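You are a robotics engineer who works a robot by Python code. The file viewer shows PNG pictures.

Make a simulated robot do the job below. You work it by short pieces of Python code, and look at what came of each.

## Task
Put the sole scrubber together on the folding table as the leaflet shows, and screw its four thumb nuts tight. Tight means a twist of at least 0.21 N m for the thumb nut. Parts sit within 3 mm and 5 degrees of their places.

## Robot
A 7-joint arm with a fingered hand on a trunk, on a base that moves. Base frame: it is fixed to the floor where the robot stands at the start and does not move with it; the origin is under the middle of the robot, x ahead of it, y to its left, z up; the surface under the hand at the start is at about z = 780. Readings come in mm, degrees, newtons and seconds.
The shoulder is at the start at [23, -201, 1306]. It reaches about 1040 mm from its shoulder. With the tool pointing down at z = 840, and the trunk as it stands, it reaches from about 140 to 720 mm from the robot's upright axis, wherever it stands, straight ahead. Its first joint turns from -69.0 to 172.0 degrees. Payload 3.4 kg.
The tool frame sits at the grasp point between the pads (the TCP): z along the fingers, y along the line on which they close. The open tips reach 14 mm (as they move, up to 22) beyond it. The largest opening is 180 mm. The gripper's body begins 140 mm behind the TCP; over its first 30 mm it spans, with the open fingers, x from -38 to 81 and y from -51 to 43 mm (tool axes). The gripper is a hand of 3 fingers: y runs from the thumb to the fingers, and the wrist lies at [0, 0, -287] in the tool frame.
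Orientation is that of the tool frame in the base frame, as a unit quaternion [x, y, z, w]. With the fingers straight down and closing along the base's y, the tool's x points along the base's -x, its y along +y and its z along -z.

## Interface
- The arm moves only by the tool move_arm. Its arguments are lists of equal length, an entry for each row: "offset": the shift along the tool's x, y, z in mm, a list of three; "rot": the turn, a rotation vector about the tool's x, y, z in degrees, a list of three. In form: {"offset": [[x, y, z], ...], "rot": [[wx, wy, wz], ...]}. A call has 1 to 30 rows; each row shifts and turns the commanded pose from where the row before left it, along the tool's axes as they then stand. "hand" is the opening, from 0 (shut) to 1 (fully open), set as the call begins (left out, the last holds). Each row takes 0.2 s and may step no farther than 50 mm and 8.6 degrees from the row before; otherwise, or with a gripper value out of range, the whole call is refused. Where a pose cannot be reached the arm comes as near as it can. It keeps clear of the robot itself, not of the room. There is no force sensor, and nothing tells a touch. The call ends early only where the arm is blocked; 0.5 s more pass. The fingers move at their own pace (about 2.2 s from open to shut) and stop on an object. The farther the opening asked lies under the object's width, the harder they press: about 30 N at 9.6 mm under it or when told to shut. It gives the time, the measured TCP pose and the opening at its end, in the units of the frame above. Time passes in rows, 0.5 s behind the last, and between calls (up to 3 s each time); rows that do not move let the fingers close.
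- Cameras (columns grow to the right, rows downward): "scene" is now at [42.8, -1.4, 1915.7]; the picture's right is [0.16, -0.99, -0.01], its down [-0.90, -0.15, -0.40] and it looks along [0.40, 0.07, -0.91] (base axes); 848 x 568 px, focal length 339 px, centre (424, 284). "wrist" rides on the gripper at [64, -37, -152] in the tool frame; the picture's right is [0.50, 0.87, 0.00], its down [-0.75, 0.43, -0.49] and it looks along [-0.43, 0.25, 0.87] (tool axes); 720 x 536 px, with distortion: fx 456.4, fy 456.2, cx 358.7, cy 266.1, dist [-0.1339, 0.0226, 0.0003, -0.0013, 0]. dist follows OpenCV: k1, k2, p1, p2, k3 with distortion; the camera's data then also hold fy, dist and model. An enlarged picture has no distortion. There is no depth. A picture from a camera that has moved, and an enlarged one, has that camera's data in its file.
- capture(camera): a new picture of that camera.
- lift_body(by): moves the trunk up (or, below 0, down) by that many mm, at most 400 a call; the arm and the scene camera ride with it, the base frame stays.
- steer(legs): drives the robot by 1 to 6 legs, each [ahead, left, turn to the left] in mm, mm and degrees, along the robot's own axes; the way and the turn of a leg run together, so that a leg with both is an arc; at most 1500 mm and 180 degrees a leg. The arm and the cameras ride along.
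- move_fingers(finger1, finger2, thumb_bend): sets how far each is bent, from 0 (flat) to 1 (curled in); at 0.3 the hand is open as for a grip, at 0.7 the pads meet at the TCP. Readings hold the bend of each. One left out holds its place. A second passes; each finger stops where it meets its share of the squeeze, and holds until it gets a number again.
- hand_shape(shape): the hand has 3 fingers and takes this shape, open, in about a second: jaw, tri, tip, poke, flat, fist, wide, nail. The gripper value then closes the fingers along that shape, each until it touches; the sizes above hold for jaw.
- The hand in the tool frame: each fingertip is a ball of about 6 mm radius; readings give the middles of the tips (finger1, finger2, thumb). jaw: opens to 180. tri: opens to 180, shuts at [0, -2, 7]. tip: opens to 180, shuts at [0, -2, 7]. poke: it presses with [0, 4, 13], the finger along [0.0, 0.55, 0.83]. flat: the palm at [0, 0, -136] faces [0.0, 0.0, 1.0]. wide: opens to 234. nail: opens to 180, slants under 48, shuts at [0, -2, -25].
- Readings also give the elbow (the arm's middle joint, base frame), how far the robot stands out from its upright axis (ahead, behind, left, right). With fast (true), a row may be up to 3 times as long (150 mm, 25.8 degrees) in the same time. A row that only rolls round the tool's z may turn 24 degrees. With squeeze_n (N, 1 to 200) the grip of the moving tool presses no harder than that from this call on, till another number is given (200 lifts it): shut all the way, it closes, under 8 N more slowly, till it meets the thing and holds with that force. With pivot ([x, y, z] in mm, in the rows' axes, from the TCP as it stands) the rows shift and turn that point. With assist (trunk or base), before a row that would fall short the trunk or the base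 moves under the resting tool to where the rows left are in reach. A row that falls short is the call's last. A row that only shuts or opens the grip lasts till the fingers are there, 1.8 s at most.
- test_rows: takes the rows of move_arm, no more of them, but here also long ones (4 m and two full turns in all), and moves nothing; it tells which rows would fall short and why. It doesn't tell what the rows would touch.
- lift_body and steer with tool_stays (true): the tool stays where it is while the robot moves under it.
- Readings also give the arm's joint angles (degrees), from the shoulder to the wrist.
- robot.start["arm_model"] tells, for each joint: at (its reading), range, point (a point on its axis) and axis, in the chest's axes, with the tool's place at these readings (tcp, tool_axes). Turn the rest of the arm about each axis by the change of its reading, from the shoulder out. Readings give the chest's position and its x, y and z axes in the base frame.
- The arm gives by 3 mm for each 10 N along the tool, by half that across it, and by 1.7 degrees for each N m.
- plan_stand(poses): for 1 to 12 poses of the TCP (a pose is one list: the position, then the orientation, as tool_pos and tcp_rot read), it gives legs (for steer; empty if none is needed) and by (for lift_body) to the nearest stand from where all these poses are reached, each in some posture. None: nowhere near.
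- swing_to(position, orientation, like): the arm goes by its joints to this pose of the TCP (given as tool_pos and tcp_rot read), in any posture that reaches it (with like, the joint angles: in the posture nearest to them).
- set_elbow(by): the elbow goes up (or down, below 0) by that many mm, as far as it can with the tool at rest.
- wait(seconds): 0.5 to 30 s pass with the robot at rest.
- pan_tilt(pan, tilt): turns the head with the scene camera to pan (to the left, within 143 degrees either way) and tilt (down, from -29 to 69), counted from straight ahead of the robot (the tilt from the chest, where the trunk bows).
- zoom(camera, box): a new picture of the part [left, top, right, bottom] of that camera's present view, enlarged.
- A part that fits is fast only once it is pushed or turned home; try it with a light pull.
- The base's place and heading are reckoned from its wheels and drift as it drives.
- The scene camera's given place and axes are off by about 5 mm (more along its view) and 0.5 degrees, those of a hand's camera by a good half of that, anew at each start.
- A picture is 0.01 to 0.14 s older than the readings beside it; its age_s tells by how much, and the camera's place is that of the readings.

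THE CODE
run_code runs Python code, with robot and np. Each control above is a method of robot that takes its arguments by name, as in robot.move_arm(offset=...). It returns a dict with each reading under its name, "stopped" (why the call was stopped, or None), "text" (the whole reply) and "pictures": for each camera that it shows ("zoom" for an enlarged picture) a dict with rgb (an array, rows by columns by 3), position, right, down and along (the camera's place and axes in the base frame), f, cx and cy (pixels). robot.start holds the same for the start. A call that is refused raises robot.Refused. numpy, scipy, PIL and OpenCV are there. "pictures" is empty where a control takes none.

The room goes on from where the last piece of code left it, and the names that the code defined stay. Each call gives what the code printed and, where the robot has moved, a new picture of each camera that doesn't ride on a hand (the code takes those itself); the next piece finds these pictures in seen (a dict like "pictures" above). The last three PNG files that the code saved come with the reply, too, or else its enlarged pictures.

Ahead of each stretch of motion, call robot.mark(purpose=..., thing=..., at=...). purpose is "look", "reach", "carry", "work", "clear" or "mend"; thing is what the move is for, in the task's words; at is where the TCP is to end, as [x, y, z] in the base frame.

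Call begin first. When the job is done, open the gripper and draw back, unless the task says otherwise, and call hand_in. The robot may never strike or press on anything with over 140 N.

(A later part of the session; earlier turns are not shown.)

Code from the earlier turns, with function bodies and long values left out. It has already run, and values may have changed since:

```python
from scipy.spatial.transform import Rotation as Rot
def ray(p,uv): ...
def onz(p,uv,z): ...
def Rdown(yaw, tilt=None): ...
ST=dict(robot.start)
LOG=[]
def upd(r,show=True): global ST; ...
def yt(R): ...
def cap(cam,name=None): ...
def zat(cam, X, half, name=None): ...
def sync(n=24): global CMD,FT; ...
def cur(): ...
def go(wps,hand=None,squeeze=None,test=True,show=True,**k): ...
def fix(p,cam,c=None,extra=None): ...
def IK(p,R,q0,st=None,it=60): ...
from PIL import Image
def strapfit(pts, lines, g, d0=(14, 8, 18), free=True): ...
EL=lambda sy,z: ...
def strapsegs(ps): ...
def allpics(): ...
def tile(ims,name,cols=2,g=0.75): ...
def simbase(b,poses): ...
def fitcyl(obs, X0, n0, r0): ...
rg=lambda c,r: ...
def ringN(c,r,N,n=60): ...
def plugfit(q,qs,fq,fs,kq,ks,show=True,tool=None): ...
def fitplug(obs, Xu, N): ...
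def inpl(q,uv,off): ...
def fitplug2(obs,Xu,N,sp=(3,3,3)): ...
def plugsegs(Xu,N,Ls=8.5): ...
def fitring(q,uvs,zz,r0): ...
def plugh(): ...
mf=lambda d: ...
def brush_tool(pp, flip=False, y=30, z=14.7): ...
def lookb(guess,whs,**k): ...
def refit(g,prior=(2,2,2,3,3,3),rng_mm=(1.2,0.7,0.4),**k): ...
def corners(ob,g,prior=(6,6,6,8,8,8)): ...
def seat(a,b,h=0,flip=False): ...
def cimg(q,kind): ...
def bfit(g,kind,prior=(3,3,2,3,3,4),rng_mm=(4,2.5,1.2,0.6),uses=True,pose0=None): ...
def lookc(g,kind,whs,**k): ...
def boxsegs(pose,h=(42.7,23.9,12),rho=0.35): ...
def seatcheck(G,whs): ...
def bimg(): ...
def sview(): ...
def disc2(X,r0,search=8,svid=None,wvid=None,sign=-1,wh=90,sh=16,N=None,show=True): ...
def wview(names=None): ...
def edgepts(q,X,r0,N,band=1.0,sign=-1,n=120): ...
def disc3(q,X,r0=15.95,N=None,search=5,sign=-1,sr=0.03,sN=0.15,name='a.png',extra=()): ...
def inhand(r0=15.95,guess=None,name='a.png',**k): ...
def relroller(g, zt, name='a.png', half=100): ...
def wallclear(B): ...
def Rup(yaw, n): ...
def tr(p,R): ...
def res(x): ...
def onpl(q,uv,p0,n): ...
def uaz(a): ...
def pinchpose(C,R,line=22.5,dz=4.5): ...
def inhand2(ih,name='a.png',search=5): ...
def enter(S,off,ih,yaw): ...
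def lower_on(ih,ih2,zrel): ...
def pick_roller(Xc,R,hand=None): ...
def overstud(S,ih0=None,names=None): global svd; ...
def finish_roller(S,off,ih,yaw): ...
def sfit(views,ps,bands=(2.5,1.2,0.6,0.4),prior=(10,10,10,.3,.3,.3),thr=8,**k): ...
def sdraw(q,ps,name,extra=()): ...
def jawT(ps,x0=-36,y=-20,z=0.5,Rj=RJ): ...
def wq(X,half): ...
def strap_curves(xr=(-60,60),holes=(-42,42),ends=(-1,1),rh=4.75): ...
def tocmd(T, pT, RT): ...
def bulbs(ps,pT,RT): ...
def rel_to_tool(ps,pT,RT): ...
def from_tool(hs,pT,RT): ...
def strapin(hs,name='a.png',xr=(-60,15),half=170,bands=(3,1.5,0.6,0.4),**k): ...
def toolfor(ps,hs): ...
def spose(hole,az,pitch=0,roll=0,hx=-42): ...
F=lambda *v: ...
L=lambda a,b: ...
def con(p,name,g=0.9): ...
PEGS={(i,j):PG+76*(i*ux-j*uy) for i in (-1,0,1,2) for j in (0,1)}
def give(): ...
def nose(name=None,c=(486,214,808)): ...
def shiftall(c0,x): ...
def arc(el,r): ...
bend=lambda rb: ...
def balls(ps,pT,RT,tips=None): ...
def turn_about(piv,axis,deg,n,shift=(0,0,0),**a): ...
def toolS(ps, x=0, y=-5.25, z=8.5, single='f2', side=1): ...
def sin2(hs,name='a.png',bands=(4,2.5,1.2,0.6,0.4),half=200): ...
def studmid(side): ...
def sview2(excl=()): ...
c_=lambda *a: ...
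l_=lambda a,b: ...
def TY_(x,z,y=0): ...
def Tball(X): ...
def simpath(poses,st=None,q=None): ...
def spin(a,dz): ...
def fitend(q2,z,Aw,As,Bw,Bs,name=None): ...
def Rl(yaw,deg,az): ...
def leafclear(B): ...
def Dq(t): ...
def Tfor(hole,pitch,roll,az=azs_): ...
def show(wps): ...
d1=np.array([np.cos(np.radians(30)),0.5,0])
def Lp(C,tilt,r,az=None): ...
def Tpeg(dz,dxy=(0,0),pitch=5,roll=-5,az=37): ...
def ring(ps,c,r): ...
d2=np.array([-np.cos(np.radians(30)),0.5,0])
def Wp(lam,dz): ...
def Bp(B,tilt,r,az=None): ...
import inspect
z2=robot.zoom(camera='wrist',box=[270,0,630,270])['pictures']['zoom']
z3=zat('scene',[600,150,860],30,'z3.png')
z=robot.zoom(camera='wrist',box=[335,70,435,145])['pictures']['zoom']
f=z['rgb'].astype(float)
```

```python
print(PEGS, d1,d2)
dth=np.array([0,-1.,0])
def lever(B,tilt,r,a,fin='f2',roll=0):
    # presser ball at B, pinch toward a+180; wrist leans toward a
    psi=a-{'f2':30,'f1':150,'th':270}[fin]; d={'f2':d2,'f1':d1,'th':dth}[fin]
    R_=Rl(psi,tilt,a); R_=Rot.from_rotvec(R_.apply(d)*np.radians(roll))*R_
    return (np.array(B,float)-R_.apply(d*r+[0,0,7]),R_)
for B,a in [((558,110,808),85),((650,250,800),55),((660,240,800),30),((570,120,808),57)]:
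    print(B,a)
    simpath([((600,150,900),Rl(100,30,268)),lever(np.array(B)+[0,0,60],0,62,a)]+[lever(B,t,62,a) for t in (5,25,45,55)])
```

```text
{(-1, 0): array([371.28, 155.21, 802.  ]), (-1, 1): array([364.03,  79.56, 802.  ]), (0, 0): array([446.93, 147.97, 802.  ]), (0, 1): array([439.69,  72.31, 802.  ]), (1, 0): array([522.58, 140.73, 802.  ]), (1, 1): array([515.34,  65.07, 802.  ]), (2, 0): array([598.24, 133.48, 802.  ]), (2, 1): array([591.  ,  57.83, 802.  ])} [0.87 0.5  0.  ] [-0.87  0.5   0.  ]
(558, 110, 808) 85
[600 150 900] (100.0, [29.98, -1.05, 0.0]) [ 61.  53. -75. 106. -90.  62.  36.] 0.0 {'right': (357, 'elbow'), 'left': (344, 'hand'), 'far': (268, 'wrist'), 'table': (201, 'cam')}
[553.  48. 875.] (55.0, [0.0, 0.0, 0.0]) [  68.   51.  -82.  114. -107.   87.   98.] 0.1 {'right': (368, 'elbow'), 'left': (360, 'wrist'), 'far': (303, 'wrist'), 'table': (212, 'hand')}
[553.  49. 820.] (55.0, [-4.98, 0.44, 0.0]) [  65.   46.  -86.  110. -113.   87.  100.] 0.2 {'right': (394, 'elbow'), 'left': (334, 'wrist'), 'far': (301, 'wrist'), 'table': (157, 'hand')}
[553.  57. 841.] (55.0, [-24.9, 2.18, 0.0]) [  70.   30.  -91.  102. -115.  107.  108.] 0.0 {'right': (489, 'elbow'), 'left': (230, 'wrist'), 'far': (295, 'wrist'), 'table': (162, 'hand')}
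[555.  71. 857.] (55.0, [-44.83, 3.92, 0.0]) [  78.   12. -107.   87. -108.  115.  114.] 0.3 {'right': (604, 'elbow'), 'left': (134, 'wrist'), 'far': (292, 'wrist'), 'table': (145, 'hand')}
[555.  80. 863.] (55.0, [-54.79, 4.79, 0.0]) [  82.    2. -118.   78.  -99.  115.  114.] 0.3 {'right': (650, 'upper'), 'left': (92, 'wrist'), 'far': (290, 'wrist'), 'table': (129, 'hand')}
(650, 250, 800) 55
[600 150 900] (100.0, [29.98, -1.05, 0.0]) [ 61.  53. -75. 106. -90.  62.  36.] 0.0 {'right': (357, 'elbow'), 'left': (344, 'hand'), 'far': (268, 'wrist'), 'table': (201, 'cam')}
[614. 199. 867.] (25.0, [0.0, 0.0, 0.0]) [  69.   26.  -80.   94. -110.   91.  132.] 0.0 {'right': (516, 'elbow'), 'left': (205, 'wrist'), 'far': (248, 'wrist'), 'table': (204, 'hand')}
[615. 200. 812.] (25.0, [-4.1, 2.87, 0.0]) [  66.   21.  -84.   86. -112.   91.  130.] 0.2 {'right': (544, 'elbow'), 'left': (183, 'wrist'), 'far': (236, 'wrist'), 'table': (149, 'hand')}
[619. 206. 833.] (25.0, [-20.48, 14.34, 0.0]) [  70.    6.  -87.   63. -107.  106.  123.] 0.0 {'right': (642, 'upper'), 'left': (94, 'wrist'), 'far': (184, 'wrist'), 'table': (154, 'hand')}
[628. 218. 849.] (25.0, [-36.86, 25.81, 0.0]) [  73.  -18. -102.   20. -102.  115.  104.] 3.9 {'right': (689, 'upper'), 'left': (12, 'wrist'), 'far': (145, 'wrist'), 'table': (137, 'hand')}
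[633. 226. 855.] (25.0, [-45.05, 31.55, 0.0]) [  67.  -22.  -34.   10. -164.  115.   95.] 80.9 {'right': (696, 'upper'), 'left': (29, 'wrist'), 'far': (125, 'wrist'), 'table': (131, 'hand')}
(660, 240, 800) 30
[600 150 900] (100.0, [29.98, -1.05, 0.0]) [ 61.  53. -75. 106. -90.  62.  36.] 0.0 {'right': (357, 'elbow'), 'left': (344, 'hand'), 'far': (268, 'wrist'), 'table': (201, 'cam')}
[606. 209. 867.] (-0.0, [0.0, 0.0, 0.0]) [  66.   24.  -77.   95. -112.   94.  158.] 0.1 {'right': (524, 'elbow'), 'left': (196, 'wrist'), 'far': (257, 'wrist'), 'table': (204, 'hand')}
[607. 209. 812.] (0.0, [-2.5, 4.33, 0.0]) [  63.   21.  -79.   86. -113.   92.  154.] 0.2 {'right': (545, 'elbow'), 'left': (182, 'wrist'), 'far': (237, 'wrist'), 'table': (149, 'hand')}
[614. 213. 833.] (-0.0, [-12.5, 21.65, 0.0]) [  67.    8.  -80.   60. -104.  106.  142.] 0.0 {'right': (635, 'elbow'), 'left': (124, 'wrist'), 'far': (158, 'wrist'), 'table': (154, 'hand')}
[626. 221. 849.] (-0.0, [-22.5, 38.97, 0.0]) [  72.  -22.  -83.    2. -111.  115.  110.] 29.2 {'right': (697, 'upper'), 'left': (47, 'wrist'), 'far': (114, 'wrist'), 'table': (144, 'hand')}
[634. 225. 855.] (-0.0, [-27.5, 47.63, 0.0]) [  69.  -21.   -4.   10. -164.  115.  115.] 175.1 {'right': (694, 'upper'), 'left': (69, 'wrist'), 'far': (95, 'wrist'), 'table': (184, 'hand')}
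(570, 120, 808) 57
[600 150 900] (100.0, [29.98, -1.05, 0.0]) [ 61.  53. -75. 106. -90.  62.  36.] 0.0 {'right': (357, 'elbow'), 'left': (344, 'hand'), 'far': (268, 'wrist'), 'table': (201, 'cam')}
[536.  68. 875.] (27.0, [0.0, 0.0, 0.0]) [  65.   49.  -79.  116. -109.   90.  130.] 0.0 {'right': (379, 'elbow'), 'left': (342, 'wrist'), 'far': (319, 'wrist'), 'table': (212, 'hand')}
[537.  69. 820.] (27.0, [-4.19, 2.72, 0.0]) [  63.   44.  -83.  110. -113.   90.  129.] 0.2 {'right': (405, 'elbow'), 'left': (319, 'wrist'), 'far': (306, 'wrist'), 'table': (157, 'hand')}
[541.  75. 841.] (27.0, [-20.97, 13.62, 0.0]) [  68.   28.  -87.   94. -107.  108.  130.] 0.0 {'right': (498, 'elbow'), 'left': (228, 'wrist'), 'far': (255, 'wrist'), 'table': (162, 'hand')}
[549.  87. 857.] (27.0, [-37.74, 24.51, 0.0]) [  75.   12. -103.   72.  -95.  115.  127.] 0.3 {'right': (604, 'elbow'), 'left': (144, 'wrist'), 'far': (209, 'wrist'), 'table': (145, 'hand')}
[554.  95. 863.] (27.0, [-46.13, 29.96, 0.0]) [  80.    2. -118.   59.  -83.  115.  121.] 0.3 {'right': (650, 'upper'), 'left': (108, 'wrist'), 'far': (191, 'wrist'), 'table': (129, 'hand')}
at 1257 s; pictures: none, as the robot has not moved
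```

```python
qw=fix(robot.zoom(camera='wrist',box=[330,130,570,310])['pictures']['zoom'],'wrist')
qs=fix(z3,'scene')
g=spose([595,140,865],57,0,-20)
ps=strapfit([(qw,c_(-60,-14,0),(310,397),2),(qw,c_(-60,-14,-8),(373,358),2),(qw,c_(-60,14,-8),(475,417),2),(qw,c_(-60,14,0),(422,452),2),(qs,c_(-60,-14,0),(574,277),6),(qs,c_(-60,14,0),(510,378),8)],
 [(qw,l_((-60,-14,0),(60,-14,0)),(232,217),2),(qw,l_((-60,-14,-8),(60,-14,-8)),(281,169),2),(qs,l_((-60,-14,0),(60,-14,0)),(475,212),4)],g,free=False)
print(ps[0],ps[1].as_euler('ZYX',degrees=True))
pT,RT=np.array(ST['tool_pos']),Rot.from_quat(ST['tcp_rot']); balls(ps,pT,RT)
print('hole',ps[0]+ps[1].apply([-42,0,0]),'far',ps[0]+ps[1].apply([60,0,0]))
q2=fix(robot.zoom(camera='wrist',box=[230,30,630,330])['pictures']['zoom'],'wrist'); sdraw(q2,ps,'a.png')
q3=fix(zat('scene',[600,150,820],60),'scene'); sdraw(q3,ps,'b.png')
```

```text
res [ 1.2 -0.2 -0.7  0.1  0.4  0.9 -0.2 -0.4 -1.4 -1.1 -1.3 -0.6 -0.1  0.3 -1.   0.   0.   0. ] d [14.  8. 18.]
[622.12 170.17 856.1 ] [ 53.05  20.09 -28.14]
f1 strap frame [-26.4   4.5 -32.6] z 836.2
f2 strap frame [-31.7  -4.7  27.3] z 891.7
th strap frame [-23.9 -15.5  25.7] z 892.5
hole [598.41 138.65 870.53] far [655.99 215.2  835.49]
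at 1257 s; pictures: a.png, b.png
```

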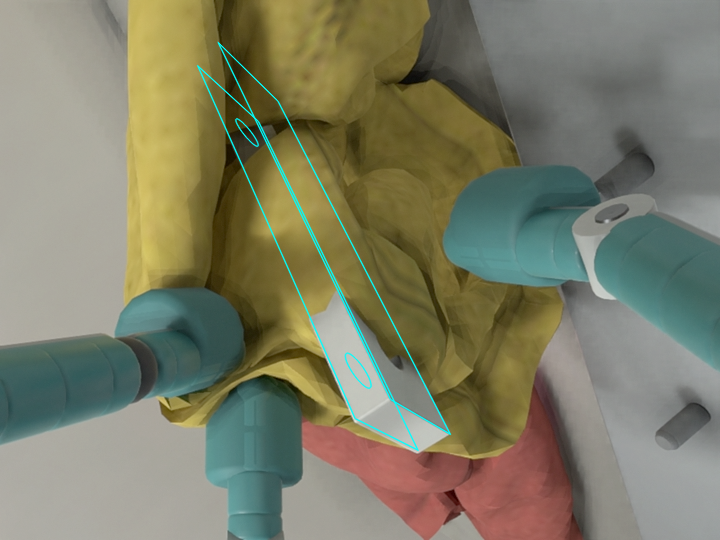

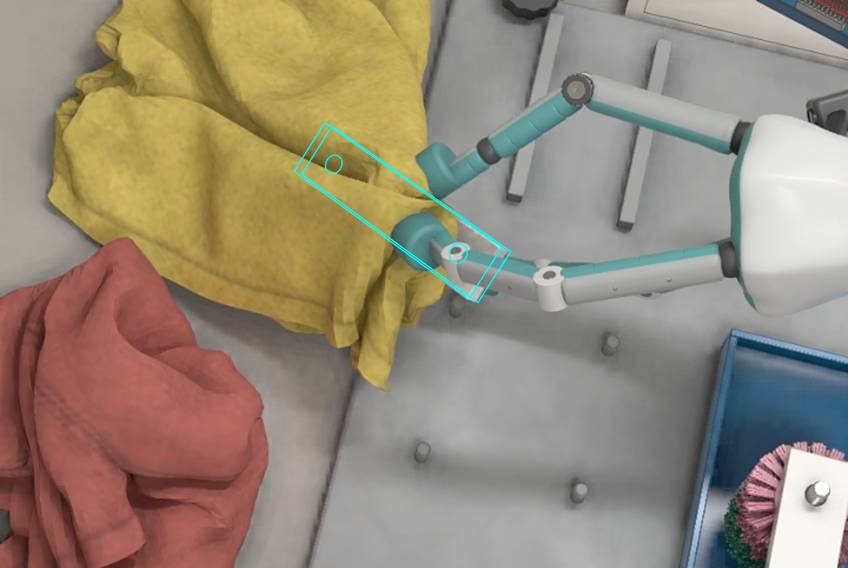

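```python
for dz in (130,200,260):
    st=dict(ST); st['chest position']=list(np.array(ST['chest position'])+[0,0,dz])
    print('dz',dz)
    q,e_=IK(np.array([548,88,830.]),Rl(118,0,268),np.array([60,50,-75,100,-95,70,30.]),st)
    a=65
    simpath([lever((562,115,808),t,r_,a) for t,r_ in ((5,55),(25,70),(45,85),(55,90))],st=st,q=q)
print(onz(q3,(362,368),789),onz(q3,(430,60),789),onz(q3,(735,332),815),onz(q3,(686,566),815))
```

```text
dz 130
[539.  66. 820.] (35.0, [-4.53, 2.11, 0.0]) [  45.   39.  -76.   97. -127.   83.  113.] 0.2 {'right': (425, 'elbow'), 'left': (320, 'wrist'), 'far': (311, 'wrist'), 'table': (156, 'hand')}
[536.  60. 844.] (35.0, [-22.66, 10.57, 0.0]) [  51.   27.  -81.   86. -127.  103.  115.] 0.0 {'right': (505, 'elbow'), 'left': (236, 'wrist'), 'far': (276, 'wrist'), 'table': (165, 'hand')}
[539.  65. 873.] (35.0, [-40.78, 19.02, 0.0]) [  59.   12.  -92.   67. -120.  115.  116.] 0.3 {'right': (602, 'elbow'), 'left': (155, 'wrist'), 'far': (244, 'wrist'), 'table': (162, 'hand')}
[543.  73. 886.] (35.0, [-49.85, 23.24, 0.0]) [  64.    2. -107.   53. -108.  115.  114.] 0.3 {'right': (649, 'upper'), 'left': (116, 'wrist'), 'far': (229, 'wrist'), 'table': (152, 'hand')}
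dz 200
[539.  66. 820.] (35.0, [-4.53, 2.11, 0.0]) [  40.   36.  -76.   88. -132.   77.  109.] 0.2 {'right': (445, 'elbow'), 'left': (320, 'wrist'), 'far': (313, 'wrist'), 'table': (156, 'hand')}
[536.  60. 844.] (35.0, [-22.66, 10.57, 0.0]) [  46.   23.  -80.   77. -132.   97.  112.] 0.0 {'right': (525, 'elbow'), 'left': (236, 'wrist'), 'far': (278, 'wrist'), 'table': (165, 'hand')}
[539.  65. 873.] (35.0, [-40.78, 19.02, 0.0]) [  50.    8.  -85.   56. -133.  112.  108.] 0.0 {'right': (626, 'elbow'), 'left': (155, 'wrist'), 'far': (247, 'wrist'), 'table': (162, 'hand')}
[543.  73. 886.] (35.0, [-49.85, 23.24, 0.0]) [  52.   -2.  -89.   39. -134.  115.  104.] 0.3 {'right': (656, 'upper'), 'left': (116, 'wrist'), 'far': (233, 'wrist'), 'table': (152, 'hand')}
dz 260
[539.  66. 820.] (35.0, [-4.53, 2.11, 0.0]) [  37.   31.  -76.   78. -134.   70.  106.] 0.2 {'right': (468, 'elbow'), 'left': (320, 'wrist'), 'far': (315, 'wrist'), 'table': (156, 'hand')}
[536.  60. 844.] (35.0, [-22.66, 10.57, 0.0]) [  43.   19.  -80.   66. -136.   90.  108.] 0.0 {'right': (550, 'elbow'), 'left': (236, 'wrist'), 'far': (280, 'wrist'), 'table': (165, 'hand')}
[539.  65. 873.] (35.0, [-40.78, 19.02, 0.0]) [  46.    2.  -84.   42. -139.  104.  103.] 0.0 {'right': (647, 'upper'), 'left': (155, 'wrist'), 'far': (250, 'wrist'), 'table': (162, 'hand')}
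[543.  73. 886.] (35.0, [-49.85, 23.24, 0.0]) [  48.  -17.  -76.    5. -152.   99.   92.] 0.4 {'right': (686, 'upper'), 'left': (116, 'wrist'), 'far': (241, 'wrist'), 'table': (153, 'hand')}
[563.51 173.16 789.  ] [734.2  161.06 789.  ] [601.82   0.17 815.  ] [484.42  13.89 815.  ]
at 1257 s; pictures: none, as the robot has not moved
```

```python
robot.mark(purpose='mend',thing='second strap caught in the yellow shirt',at=[552,84,832])
r=upd(robot.move_fingers(finger1=0.4))
go([((566,140,895),Rl(118,38,268)),((553,92,862),Rl(118,8,268))],v=22,w=5)
s=cap('scene'); q3=fix(zat('scene',[570,120,820],50),'scene'); con(q3,'b.png')
w=cap('wrist'); con(w,'w.png',0.8)
```

```text
t 1257.7 stop None pos [610.7, 151.9, 892.3] yaw/tilt (118.12, [66.06, -2.01, 0.0]) gap 62.0 bend [0.4, 0.7, 0.7] 
  tips [[64.0, 37.1, 7.3], [-5.8, 6.1, 6.3], [-0.2, -6.0, 7.0]] 
  q [29.1, 54.1, -57.3, 93.6, -51.2, 49.3, -33.8] elb [307.3, -299.9, 1081.6] base [148.8, 194.5, -0.1] chest [154.3, 187.2, 1288.9]
t 1261.1 stop None pos [553.5, 91.9, 860.7] yaw/tilt (117.82, [8.01, -0.27, 0.0]) gap 62.1 bend [0.4, 0.7, 0.7] 
  tips [[64.0, 37.1, 7.3], [-4.9, 7.3, 6.7], [-0.2, -6.0, 7.0]] 
  q [63.3, 49.3, -78.7, 113.7, -107.1, 80.8, 35.1] elb [421.1, -275.4, 1169.8] base [148.8, 194.5, -0.1] chest [155.1, 187.9, 1287.7]
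  cmd [553.  92. 862.] (118.0, [8.0, -0.28, 0.0]) meas-cmd [ 0.5 -0.1 -1.3] [ 0.01  0.03 -0.18]
at 1261 s; pictures: scene, b.png, w.png
```

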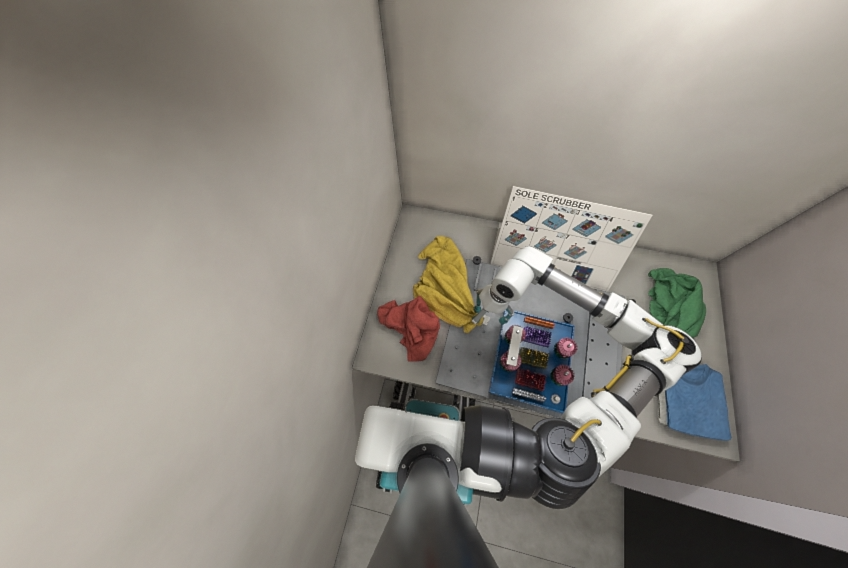

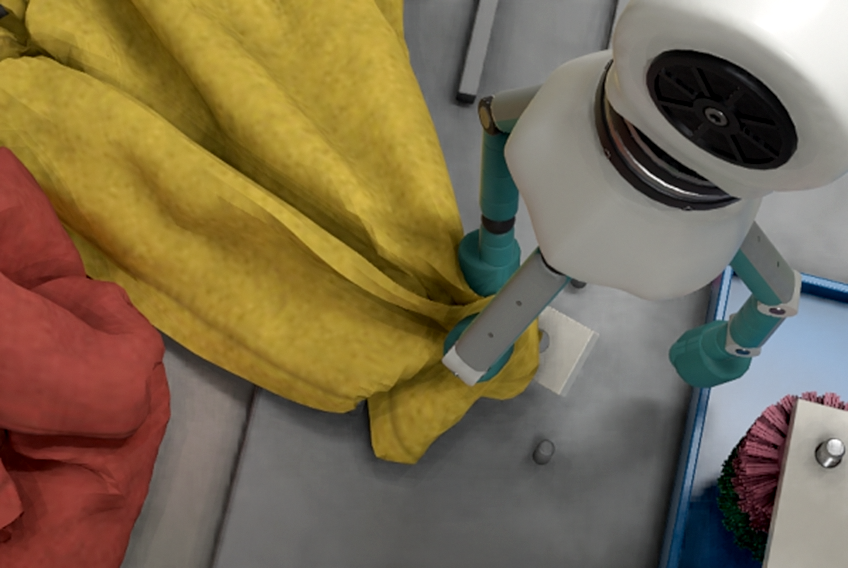

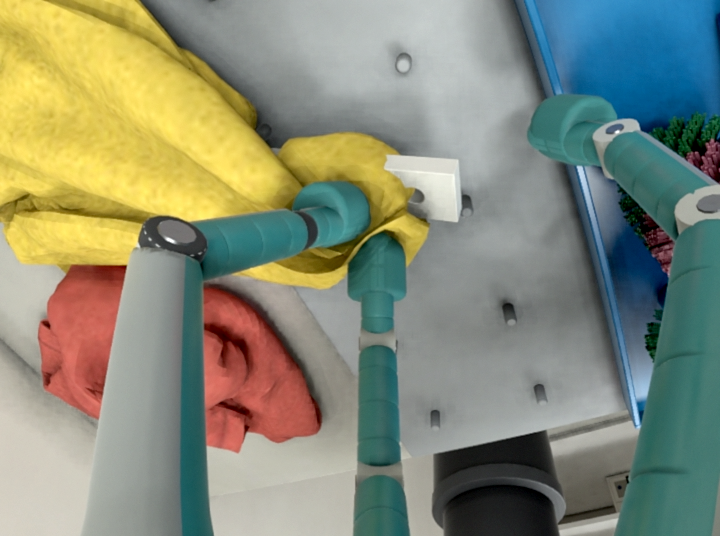

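```python
qw=fix(robot.zoom(camera='wrist',box=[290,100,490,250])['pictures']['zoom'],'wrist'); con(qw,'w.png',0.9)
qs=fix(zat('scene',[550,75,835],18),'scene'); con(qs,'b.png')
```

```text
at 1261 s; pictures: w.png, b.png
```

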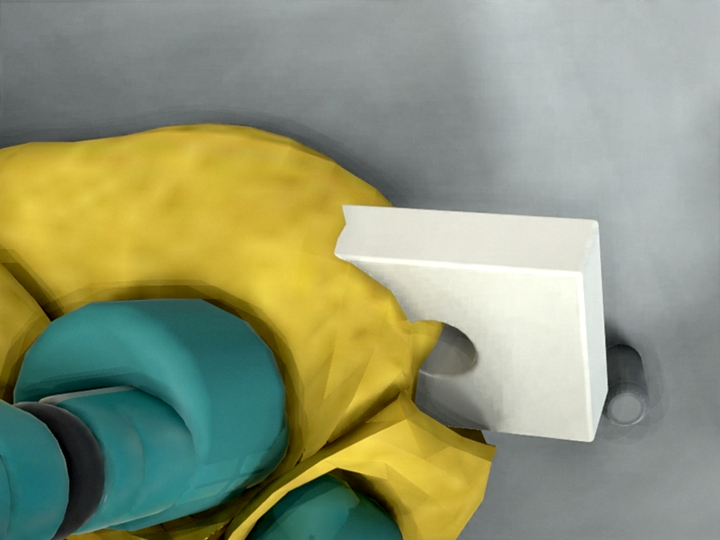

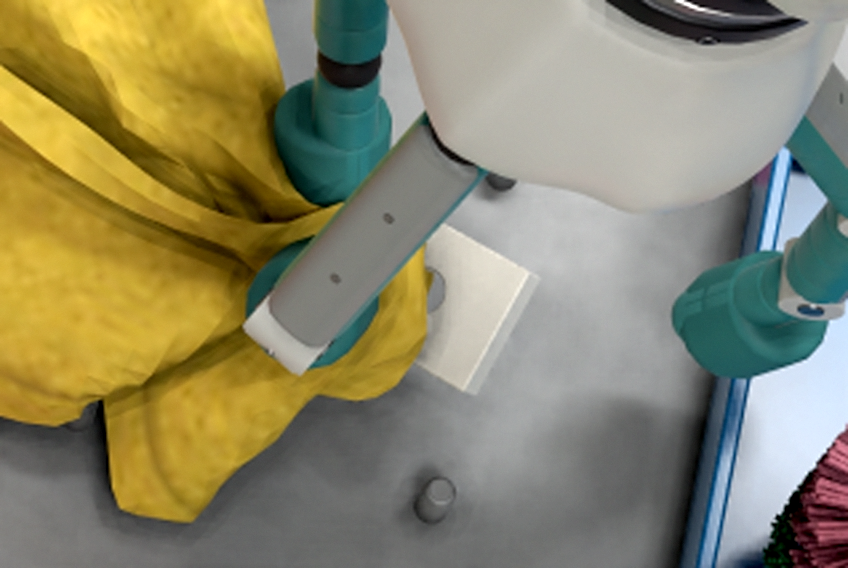

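```python
g=spose([545,80,838],55,10,-15)
ps=strapfit([(qw,c_(-60,-14,0),(583,271),2),(qw,c_(-60,-14,-8),(598,220),2),(qw,c_(-60,14,0),(593,441),2),(qs,c_(-60,-14,0),(529,272),3),(qs,c_(-60,14,0),(464,390),3),(qs,c_(-60,-14,-8),(540,278),3)],
 [(qw,l_((-60,-14,0),(60,-14,0)),(335,255),2),(qw,l_((-60,-14,-8),(60,-14,-8)),(343,205),2),(qw,l_((-60,14,0),(60,14,0)),(485,431),2),(qs,l_((-60,-14,0),(60,-14,0)),(443,224),3)],g,free=False)
print(ps[0],ps[1].as_euler('ZYX',degrees=True))
pT,RT=np.array(ST['tool_pos']),Rot.from_quat(ST['tcp_rot']); balls(ps,pT,RT)
print('hole',ps[0]+ps[1].apply([-42,0,0]),'near',ps[0]+ps[1].apply([-60,0,0]),'far',ps[0]+ps[1].apply([60,0,0]))
def onstrap(q,uv,ps,z=0):
    o,d=ray(q,uv); o=ps[1].inv().apply(o-ps[0]); d=ps[1].inv().apply(d); return (o+d*(z-o[2])/d[2]).round(1)
for zz in (0,-2,-4): print(onstrap(qw,(441,323),ps,zz),onstrap(qw,(412,400),ps,zz),onstrap(qw,(405,320),ps,zz))
sdraw(qw,ps,'a.png')
qq=fix(robot.zoom(camera='wrist',box=[380,170,440,215])['pictures']['zoom'],'wrist'); con(qq,'w.png',1.0)
```

```text
res [ 0.2  0.1  0.1 -0.3  0.3  0.3 -0.4 -0.3 -1.2  0.4 -0.7 -0.7 -0.1  0.2 -0.3 -0.3  0.   0.   0. ] d [14.  8. 18.]
[567.78 111.82 825.14] [ 61.98  14.82 -22.22]
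f1 strap frame [-91.  -24.  -15.7] z 843.2
f2 strap frame [-33.3   2.9  24.1] z 854.2
th strap frame [-25.2  -8.4  21.8] z 854.2
hole [548.7   75.98 835.88] near [540.53  60.62 840.49] far [595.03 163.03 809.79]
[-43.2  -4.4   0. ] [-37.9   9.6   0. ] [-38.9  -4.4   0. ]
[-42.5  -2.2  -2. ] [-37.1  12.   -2. ] [-38.1  -2.3  -2. ]
[-41.7  -0.1  -4. ] [-36.2  14.3  -4. ] [-37.3  -0.1  -4. ]
at 1261 s; pictures: a.png, w.png
```

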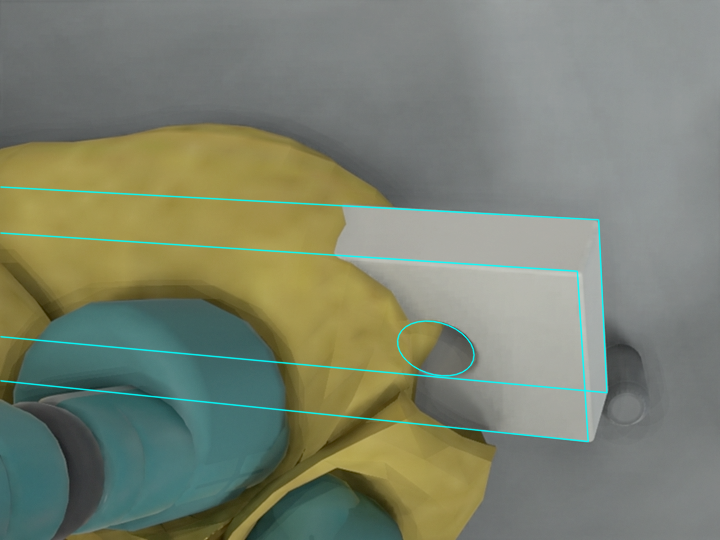

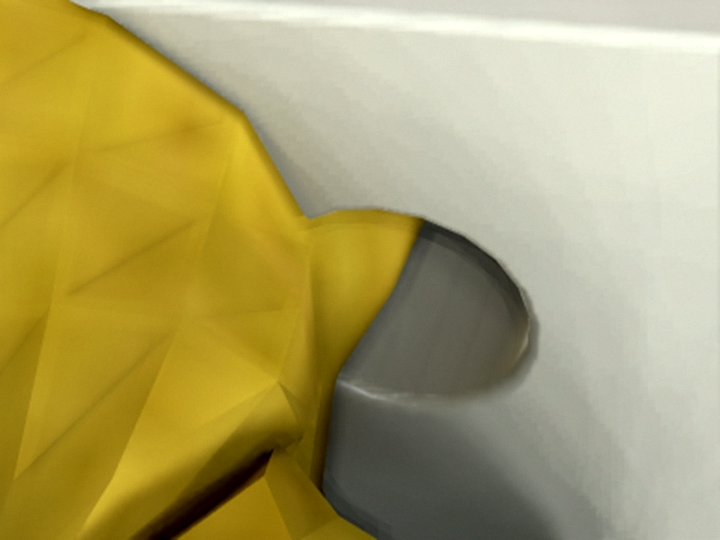

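```python
robot.mark(purpose='mend',thing='second strap caught in the yellow shirt',at=[541,90,826])
go([((543,92,845),Rl(118,3,268)),((541,90,826),Rdown(118))],v=12,w=4)
r=upd(robot.lift_body(by=200,tool_stays=True)); sync()
qw=fix(robot.zoom(camera='wrist',box=[250,70,530,280])['pictures']['zoom'],'wrist'); con(qw,'w.png',0.9)
qs=fix(zat('scene',[560,100,805],30),'scene'); con(qs,'b.png')
```

```text
t 1262.7 stop None pos [540.9, 90.7, 824.8] yaw/tilt (117.74, [0.22, 0.14, 0.0]) gap 62.1 bend [0.4, 0.7, 0.7] 
  tips [[64.0, 37.1, 7.3], [-4.9, 7.3, 6.7], [-0.2, -6.0, 7.0]] 
  q [63.9, 43.7, -83.9, 112.0, -112.8, 85.4, 40.8] elb [444.2, -248.4, 1155.9] base [148.8, 194.5, -0.1] chest [155.1, 189.4, 1289.5]
  cmd [541.  90. 826.] (118.0, [0.0, 0.0, 0.0]) meas-cmd [-0.1  0.7 -1.2] [ 0.22  0.14 -0.26]
t 1265.5 stop None pos [540.4, 91.1, 824.3] yaw/tilt (117.74, [0.22, 0.14, 0.0]) gap 62.1 bend [0.4, 0.7, 0.7] 
  tips [[64.0, 37.1, 7.3], [-4.9, 7.3, 6.7], [-0.2, -6.0, 7.0]] 
  q [52.9, 38.5, -89.7, 96.3, -122.5, 71.4, 35.6] elb [424.8, -220.1, 1241.2] base [148.8, 194.5, -0.1] chest [150.1, 188.0, 1434.7]
CMD [541.1   90.68 825.22] (117.96, [0.19, -0.0, 0.0]) res 0.27 FT [[64.0, 37.1, 7.1], [-5.1, 7.0, 6.0], [-0.1, -5.9, 7.1]]
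at 1266 s; pictures: scene, w.png, b.png
```

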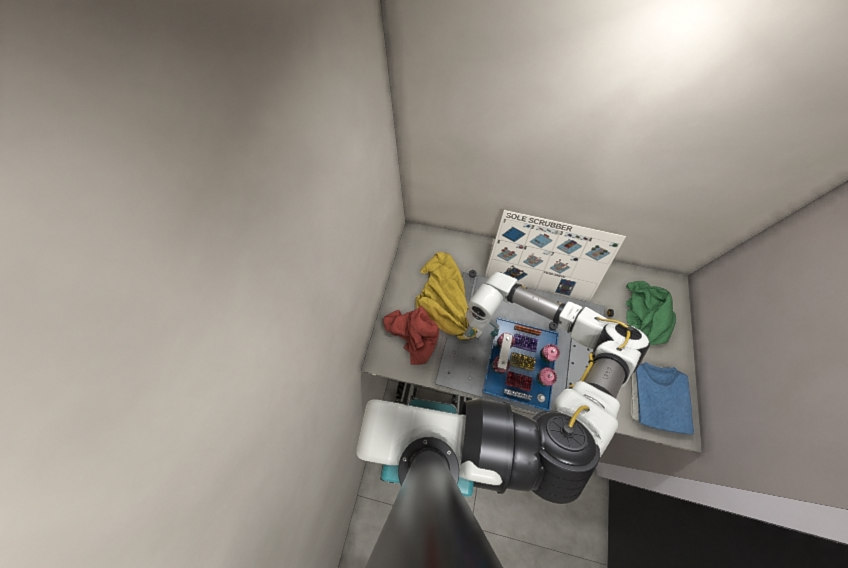

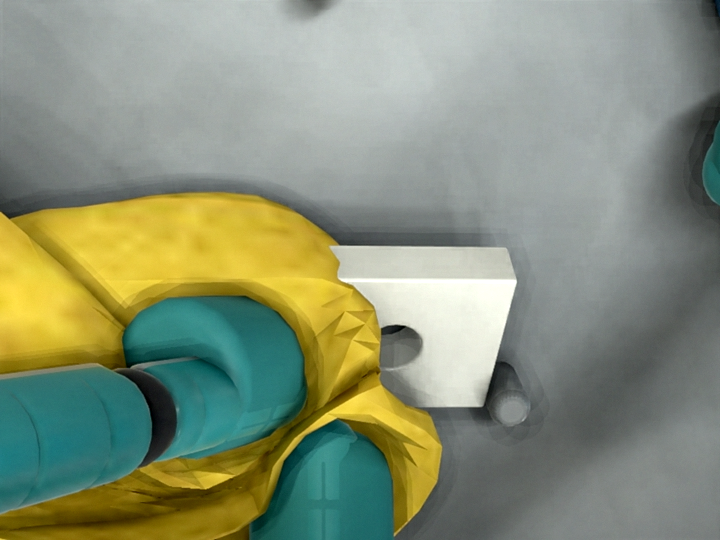

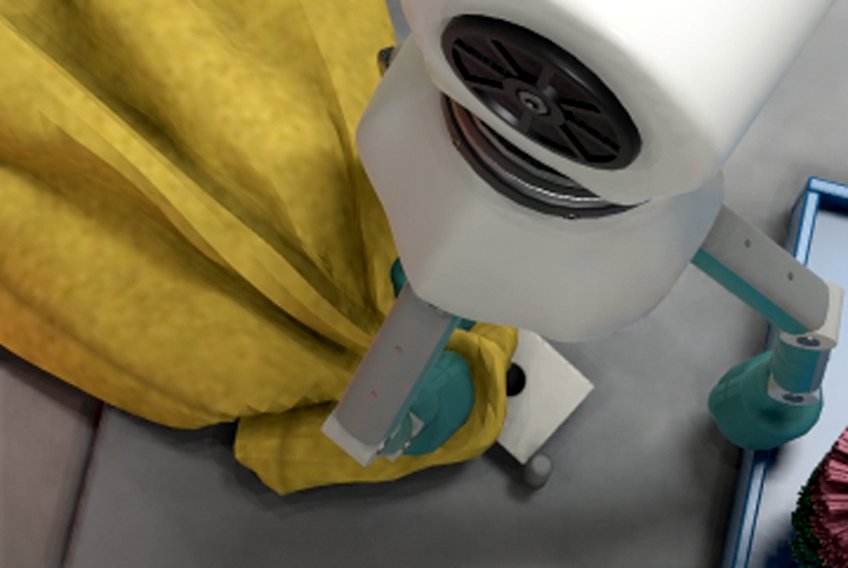

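```python
g=spose([537,75,800],52,0,0)
ps=strapfit([(qw,c_(-60,-14,0),(516,280),2),(qw,c_(-60,-14,-8),(508,248),2),(qw,c_(-60,14,0),(484,406),2),(qs,c_(-60,-14,0),(593,384),4),(qs,c_(-60,14,0),(525,463),4)],
 [(qw,l_((-60,-14,0),(60,-14,0)),(338,278),2),(qw,l_((-60,-14,-8),(60,-14,-8)),(331,246),2),(qw,l_((-60,14,0),(60,14,0)),(425,407),2),(qs,l_((-60,-14,0),(60,-14,0)),(528,330),3)],g,free=False)
print(ps[0],ps[1].as_euler('ZYX',degrees=True))
pT,RT=np.array(ST['tool_pos']),Rot.from_quat(ST['tcp_rot']); balls(ps,pT,RT)
print('hole',ps[0]+ps[1].apply([-42,0,0]),'near',ps[0]+ps[1].apply([-60,0,0]),'far',ps[0]+ps[1].apply([60,0,0]))
for k in [(1,1),(2,0),(1,0),(2,1)]: print(k,ps[1].inv().apply(PEGS[k]-ps[0]).round(1))
q2=fix(cap('wrist'),'wrist'); sdraw(q2,ps,'a.png')
a=ps[1].as_euler('ZYX',degrees=True)[0]
B=ps[0]+[0,0,10]
for roll in (0,20,-20):
    print('roll',roll); simpath([lever(B,t,r_,a,roll=roll) for t,r_ in ((5,55),(25,70),(40,85),(50,90))])
```

```text
res [ 0.2 -0.   0.1 -0.4  0.2  0.4 -1.2 -0.2 -1.5 -0.2  0.3 -0.2 -0.2  0.1  0.   0.   0. ] d [14.  8. 18.]
[560.08 111.88 809.58] [ 56.41  -2.   -20.92]
f1 strap frame [-91.1 -34.9  -2.3] z 816.7
f2 strap frame [-31.9   8.6  13.1] z 817.6
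th strap frame [-22.5  -1.    8.7] z 817.3
hole [536.86  76.91 808.11] near [526.9   61.93 807.49] far [593.26 161.83 811.68]
(1, 1) [-64.   12.5  -0.9]
(2, 0) [ 38.8 -15.3 -15.4]
(1, 0) [ 3.  46.8  9.7]
(2, 1) [-28.2 -49.6 -26. ]
roll 0
[530.  67. 831.] (26.41, [-4.16, 2.77, 0.0]) [  42.   39.  -74.   97. -128.   84.  121.] 0.0 {'right': (425, 'elbow'), 'left': (322, 'wrist'), 'far': (317, 'wrist'), 'table': (168, 'hand')}
[527.  61. 856.] (26.41, [-20.82, 13.83, 0.0]) [  49.   27.  -78.   84. -125.  103.  121.] 0.0 {'right': (503, 'elbow'), 'left': (243, 'wrist'), 'far': (271, 'wrist'), 'table': (177, 'hand')}
[527.  61. 880.] (26.41, [-33.32, 22.13, 0.0]) [  52.   17.  -82.   71. -124.  115.  119.] 0.3 {'right': (568, 'elbow'), 'left': (188, 'wrist'), 'far': (241, 'wrist'), 'table': (178, 'hand')}
[531.  68. 893.] (26.41, [-41.65, 27.66, 0.0]) [  60.    8.  -97.   57. -112.  115.  119.] 0.3 {'right': (629, 'elbow'), 'left': (151, 'wrist'), 'far': (219, 'wrist'), 'table': (171, 'hand')}
roll 20
[532.  65. 831.] (25.53, [7.08, 19.33, 0.0]) [  44.   39.  -74.   80. -104.   81.  102.] 0.0 {'right': (428, 'elbow'), 'left': (367, 'hand'), 'far': (248, 'wrist'), 'table': (157, 'hand')}
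[529.  60. 855.] (21.93, [-8.54, 30.43, 0.0]) [  51.   27.  -79.   68. -105.   99.  109.] 0.0 {'right': (500, 'elbow'), 'left': (300, 'wrist'), 'far': (203, 'wrist'), 'table': (168, 'hand')}
[528.  60. 879.] (19.06, [-19.88, 39.21, 0.0]) [  55.   18.  -83.   55. -106.  111.  111.] 0.0 {'right': (566, 'elbow'), 'left': (249, 'wrist'), 'far': (174, 'wrist'), 'table': (170, 'hand')}
[533.  67. 893.] (17.01, [-27.21, 45.3, 0.0]) [  59.    9.  -92.   40. -102.  115.  109.] 0.3 {'right': (628, 'elbow'), 'left': (213, 'wrist'), 'far': (155, 'wrist'), 'table': (164, 'hand')}
roll -20
[528.  68. 831.] (27.29, [-15.07, -14.03, -0.0]) [  36.   35.  -76.  108. -154.   94.  132.] 0.0 {'right': (447, 'elbow'), 'left': (273, 'wrist'), 'far': (402, 'wrist'), 'table': (157, 'hand')}
[525.  63. 855.] (30.89, [-31.36, -3.93, -0.0]) [  42.   24.  -78.   96. -149.  113.  126.] 0.0 {'right': (521, 'elbow'), 'left': (200, 'wrist'), 'far': (359, 'wrist'), 'table': (168, 'hand')}
[524.  62. 879.] (33.75, [-43.85, 3.12, 0.0]) [  56.   14.  -96.   81. -130.  115.  130.] 0.3 {'right': (590, 'elbow'), 'left': (148, 'wrist'), 'far': (326, 'wrist'), 'table': (170, 'hand')}
[529.  69. 893.] (35.81, [-52.3, 7.52, 0.0]) [  62.    5. -108.   68. -119.  115.  127.] 0.3 {'right': (643, 'upper'), 'left': (112, 'wrist'), 'far': (305, 'wrist'), 'table': (164, 'hand')}
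at 1266 s; pictures: a.png
```

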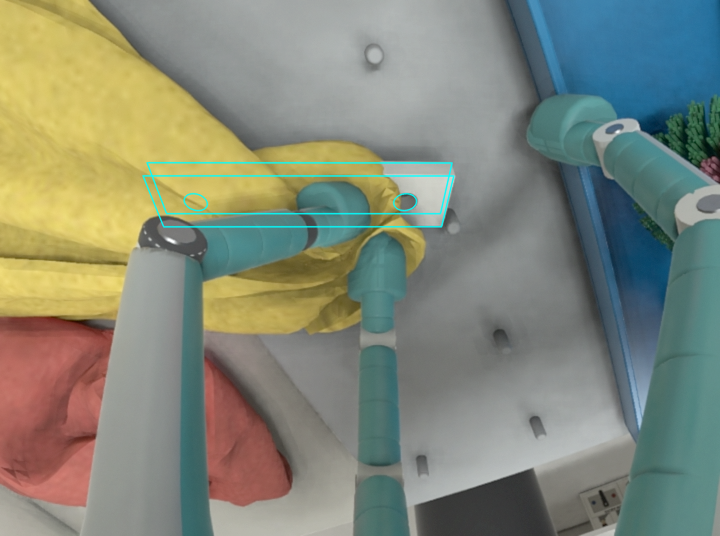

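```python
robot.mark(purpose='mend',thing='second strap caught in the yellow shirt',at=[531,101,822])
p0=cur()[0]; ux=uaz(57); uy=uaz(147)
go([(p0+[0,0,28]+6*uy+6*ux,Rdown(122)),(p0+[0,0,28]+24*uy+10*ux,Rdown(128)),(p0+[0,0,10]+20*uy+5*ux,Rdown(128)),(p0+[0,0,-3]+14*uy+4*ux,Rdown(128))],v=10,w=4,blend=6)
qw=fix(robot.zoom(camera='wrist',box=[250,70,530,280])['pictures']['zoom'],'wrist'); con(qw,'w.png',0.9)
qs=fix(zat('scene',[550,100,805],30),'scene'); con(qs,'b.png')
```

```text
t 1268.3 stop None pos [531.8, 101.6, 823.5] yaw/tilt (128.3, [0.26, 0.0, 0.0]) gap 60.2 bend [0.4, 0.69, 0.71] 
  tips [[64.0, 37.1, 7.3], [-5.2, 9.0, 4.9], [0.6, -2.6, 5.9]] 
  q [53.5, 37.3, -91.3, 97.0, -122.9, 71.3, 27.7] elb [432.3, -211.5, 1243.1] base [148.8, 194.5, -0.1] chest [149.7, 188.5, 1434.7]
  cmd [531.54 101.66 822.22] (128.0, [0.0, 0.0, 0.0]) meas-cmd [ 0.26 -0.06  1.28] [0.26 0.   0.3 ]
at 1269 s; pictures: scene, w.png, b.png
```

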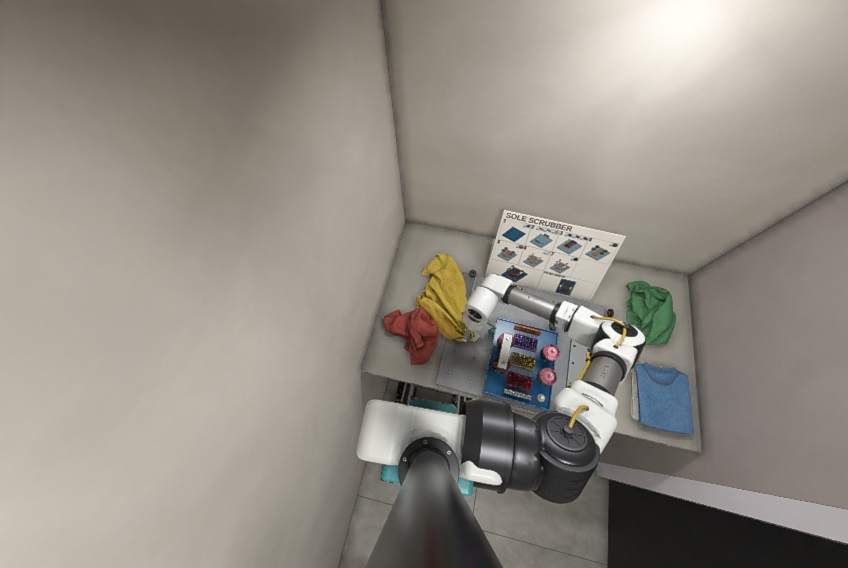

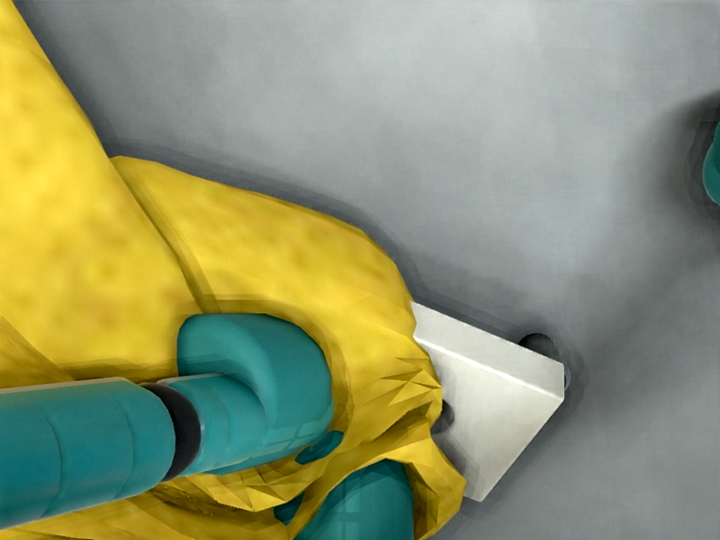

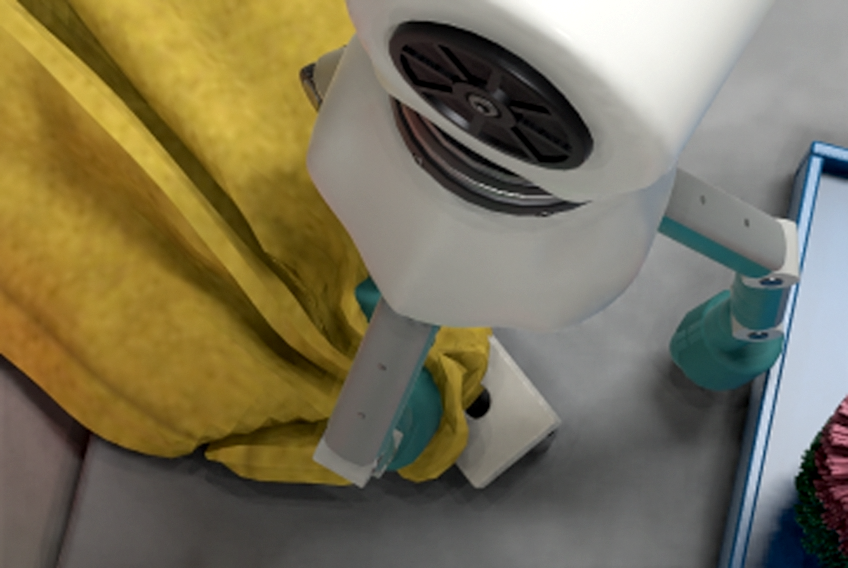

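```python
g=spose([527,86,812],45,0,-20)
ps=strapfit([(qw,c_(-60,-14,0),(565,397),2),(qw,c_(-60,-14,-8),(563,363),2),(qw,c_(-60,14,0),(481,502),2),(qs,c_(-60,-14,0),(556,424),4),(qs,c_(-60,14,0),(479,487),4)],
 [(qw,l_((-60,-14,0),(60,-14,0)),(414,334),2),(qw,l_((-60,-14,-8),(60,-14,-8)),(412,300),2),(qw,l_((-60,14,0),(60,14,0)),(464,496),2),(qs,l_((-60,-14,0),(60,-14,0)),(491,340),3)],g,free=False)
print(ps[0],ps[1].as_euler('ZYX',degrees=True))
pT,RT=np.array(ST['tool_pos']),Rot.from_quat(ST['tcp_rot']); balls(ps,pT,RT)
print('hole',ps[0]+ps[1].apply([-42,0,0]),'near',ps[0]+ps[1].apply([-60,0,0]),'far',ps[0]+ps[1].apply([60,0,0]))
for k in [(1,1),(2,0),(1,0),(2,1)]: print(k,ps[1].inv().apply(PEGS[k]-ps[0]).round(1))
q2=fix(cap('wrist'),'wrist'); sdraw(q2,ps,'a.png')
q3=fix(zat('scene',[600,160,805],55),'scene'); sdraw(q3,ps,'b.png')
```

```text
res [ 0.6 -0.7  0.6  0.4 -0.3 -0.  -1.1 -1.1 -2.4 -0.2 -0.1  0.4 -0.2  0.9  0.   0.   0. ] d [14.  8. 18.]
[548.79 114.99 808.27] [ 45.29   1.14 -18.64]
f1 strap frame [-66.2 -55.4 -12. ] z 815.9
f2 strap frame [-30.    5.3  12.1] z 818.6
th strap frame [-19.1  -1.2   9. ] z 817.6
hole [519.24  85.15 809.11] near [506.58  72.36 809.46] far [590.99 157.62 807.08]
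(1, 1) [-58.9  -8.4 -10.7]
(2, 0) [ 48.  -19.3 -12.1]
(1, 0) [-0.  36.8  5.8]
(2, 1) [-10.8 -64.5 -28.6]
at 1271 s; pictures: a.png, b.png
```

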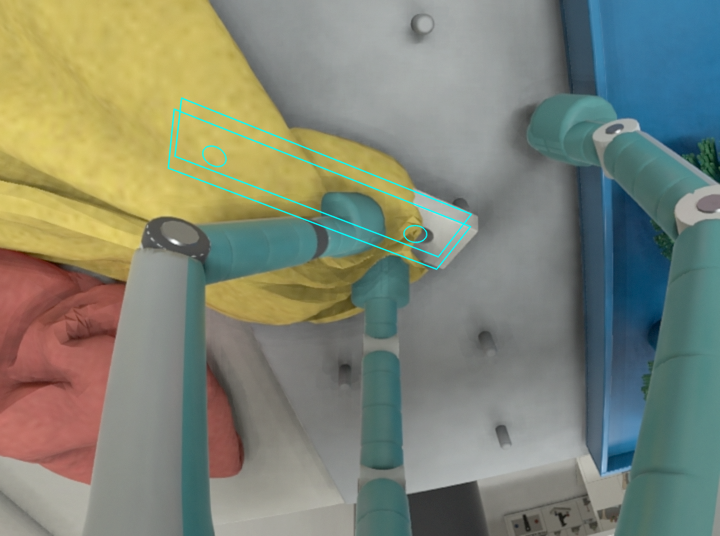

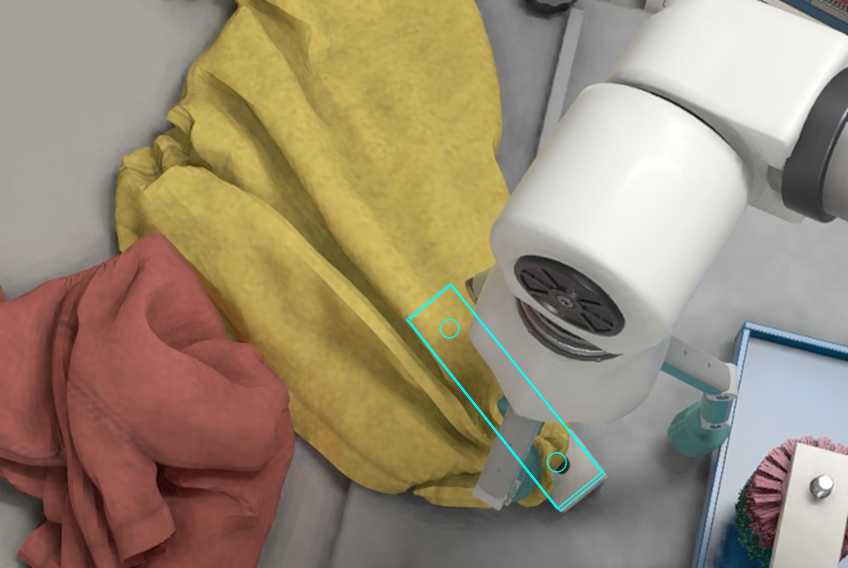

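```python
p0=cur()[0]; ux=uaz(45); uy=uaz(135)
robot.mark(purpose='mend',thing='second strap caught in the yellow shirt',at=(p0+10*ux).round().tolist())
go([(p0+10*ux+[0,0,1],Rdown(132))],v=4,w=2)
qw=fix(robot.zoom(camera='wrist',box=[250,100,530,310])['pictures']['zoom'],'wrist'); con(qw,'w.png',0.9)
qs=fix(zat('scene',[550,100,805],30),'scene'); con(qs,'b.png')
```

```text
t 1273.0 stop None pos [538.2, 107.5, 821.5] yaw/tilt (131.99, [-0.06, 0.15, 0.0]) gap 59.5 bend [0.4, 0.68, 0.73] 
  tips [[64.0, 37.1, 7.3], [-7.5, 8.7, 6.1], [0.4, -2.4, 5.3]] 
  q [54.2, 35.9, -91.7, 95.4, -122.3, 71.6, 23.8] elb [435.7, -203.0, 1242.2] base [148.8, 194.5, -0.1] chest [150.1, 188.1, 1434.7]
  cmd [538.61 108.73 823.22] (132.0, [0.0, 0.0, 0.0]) meas-cmd [-0.41 -1.23 -1.72] [-0.06  0.15 -0.01]
at 1273 s; pictures: scene, w.png, b.png
```

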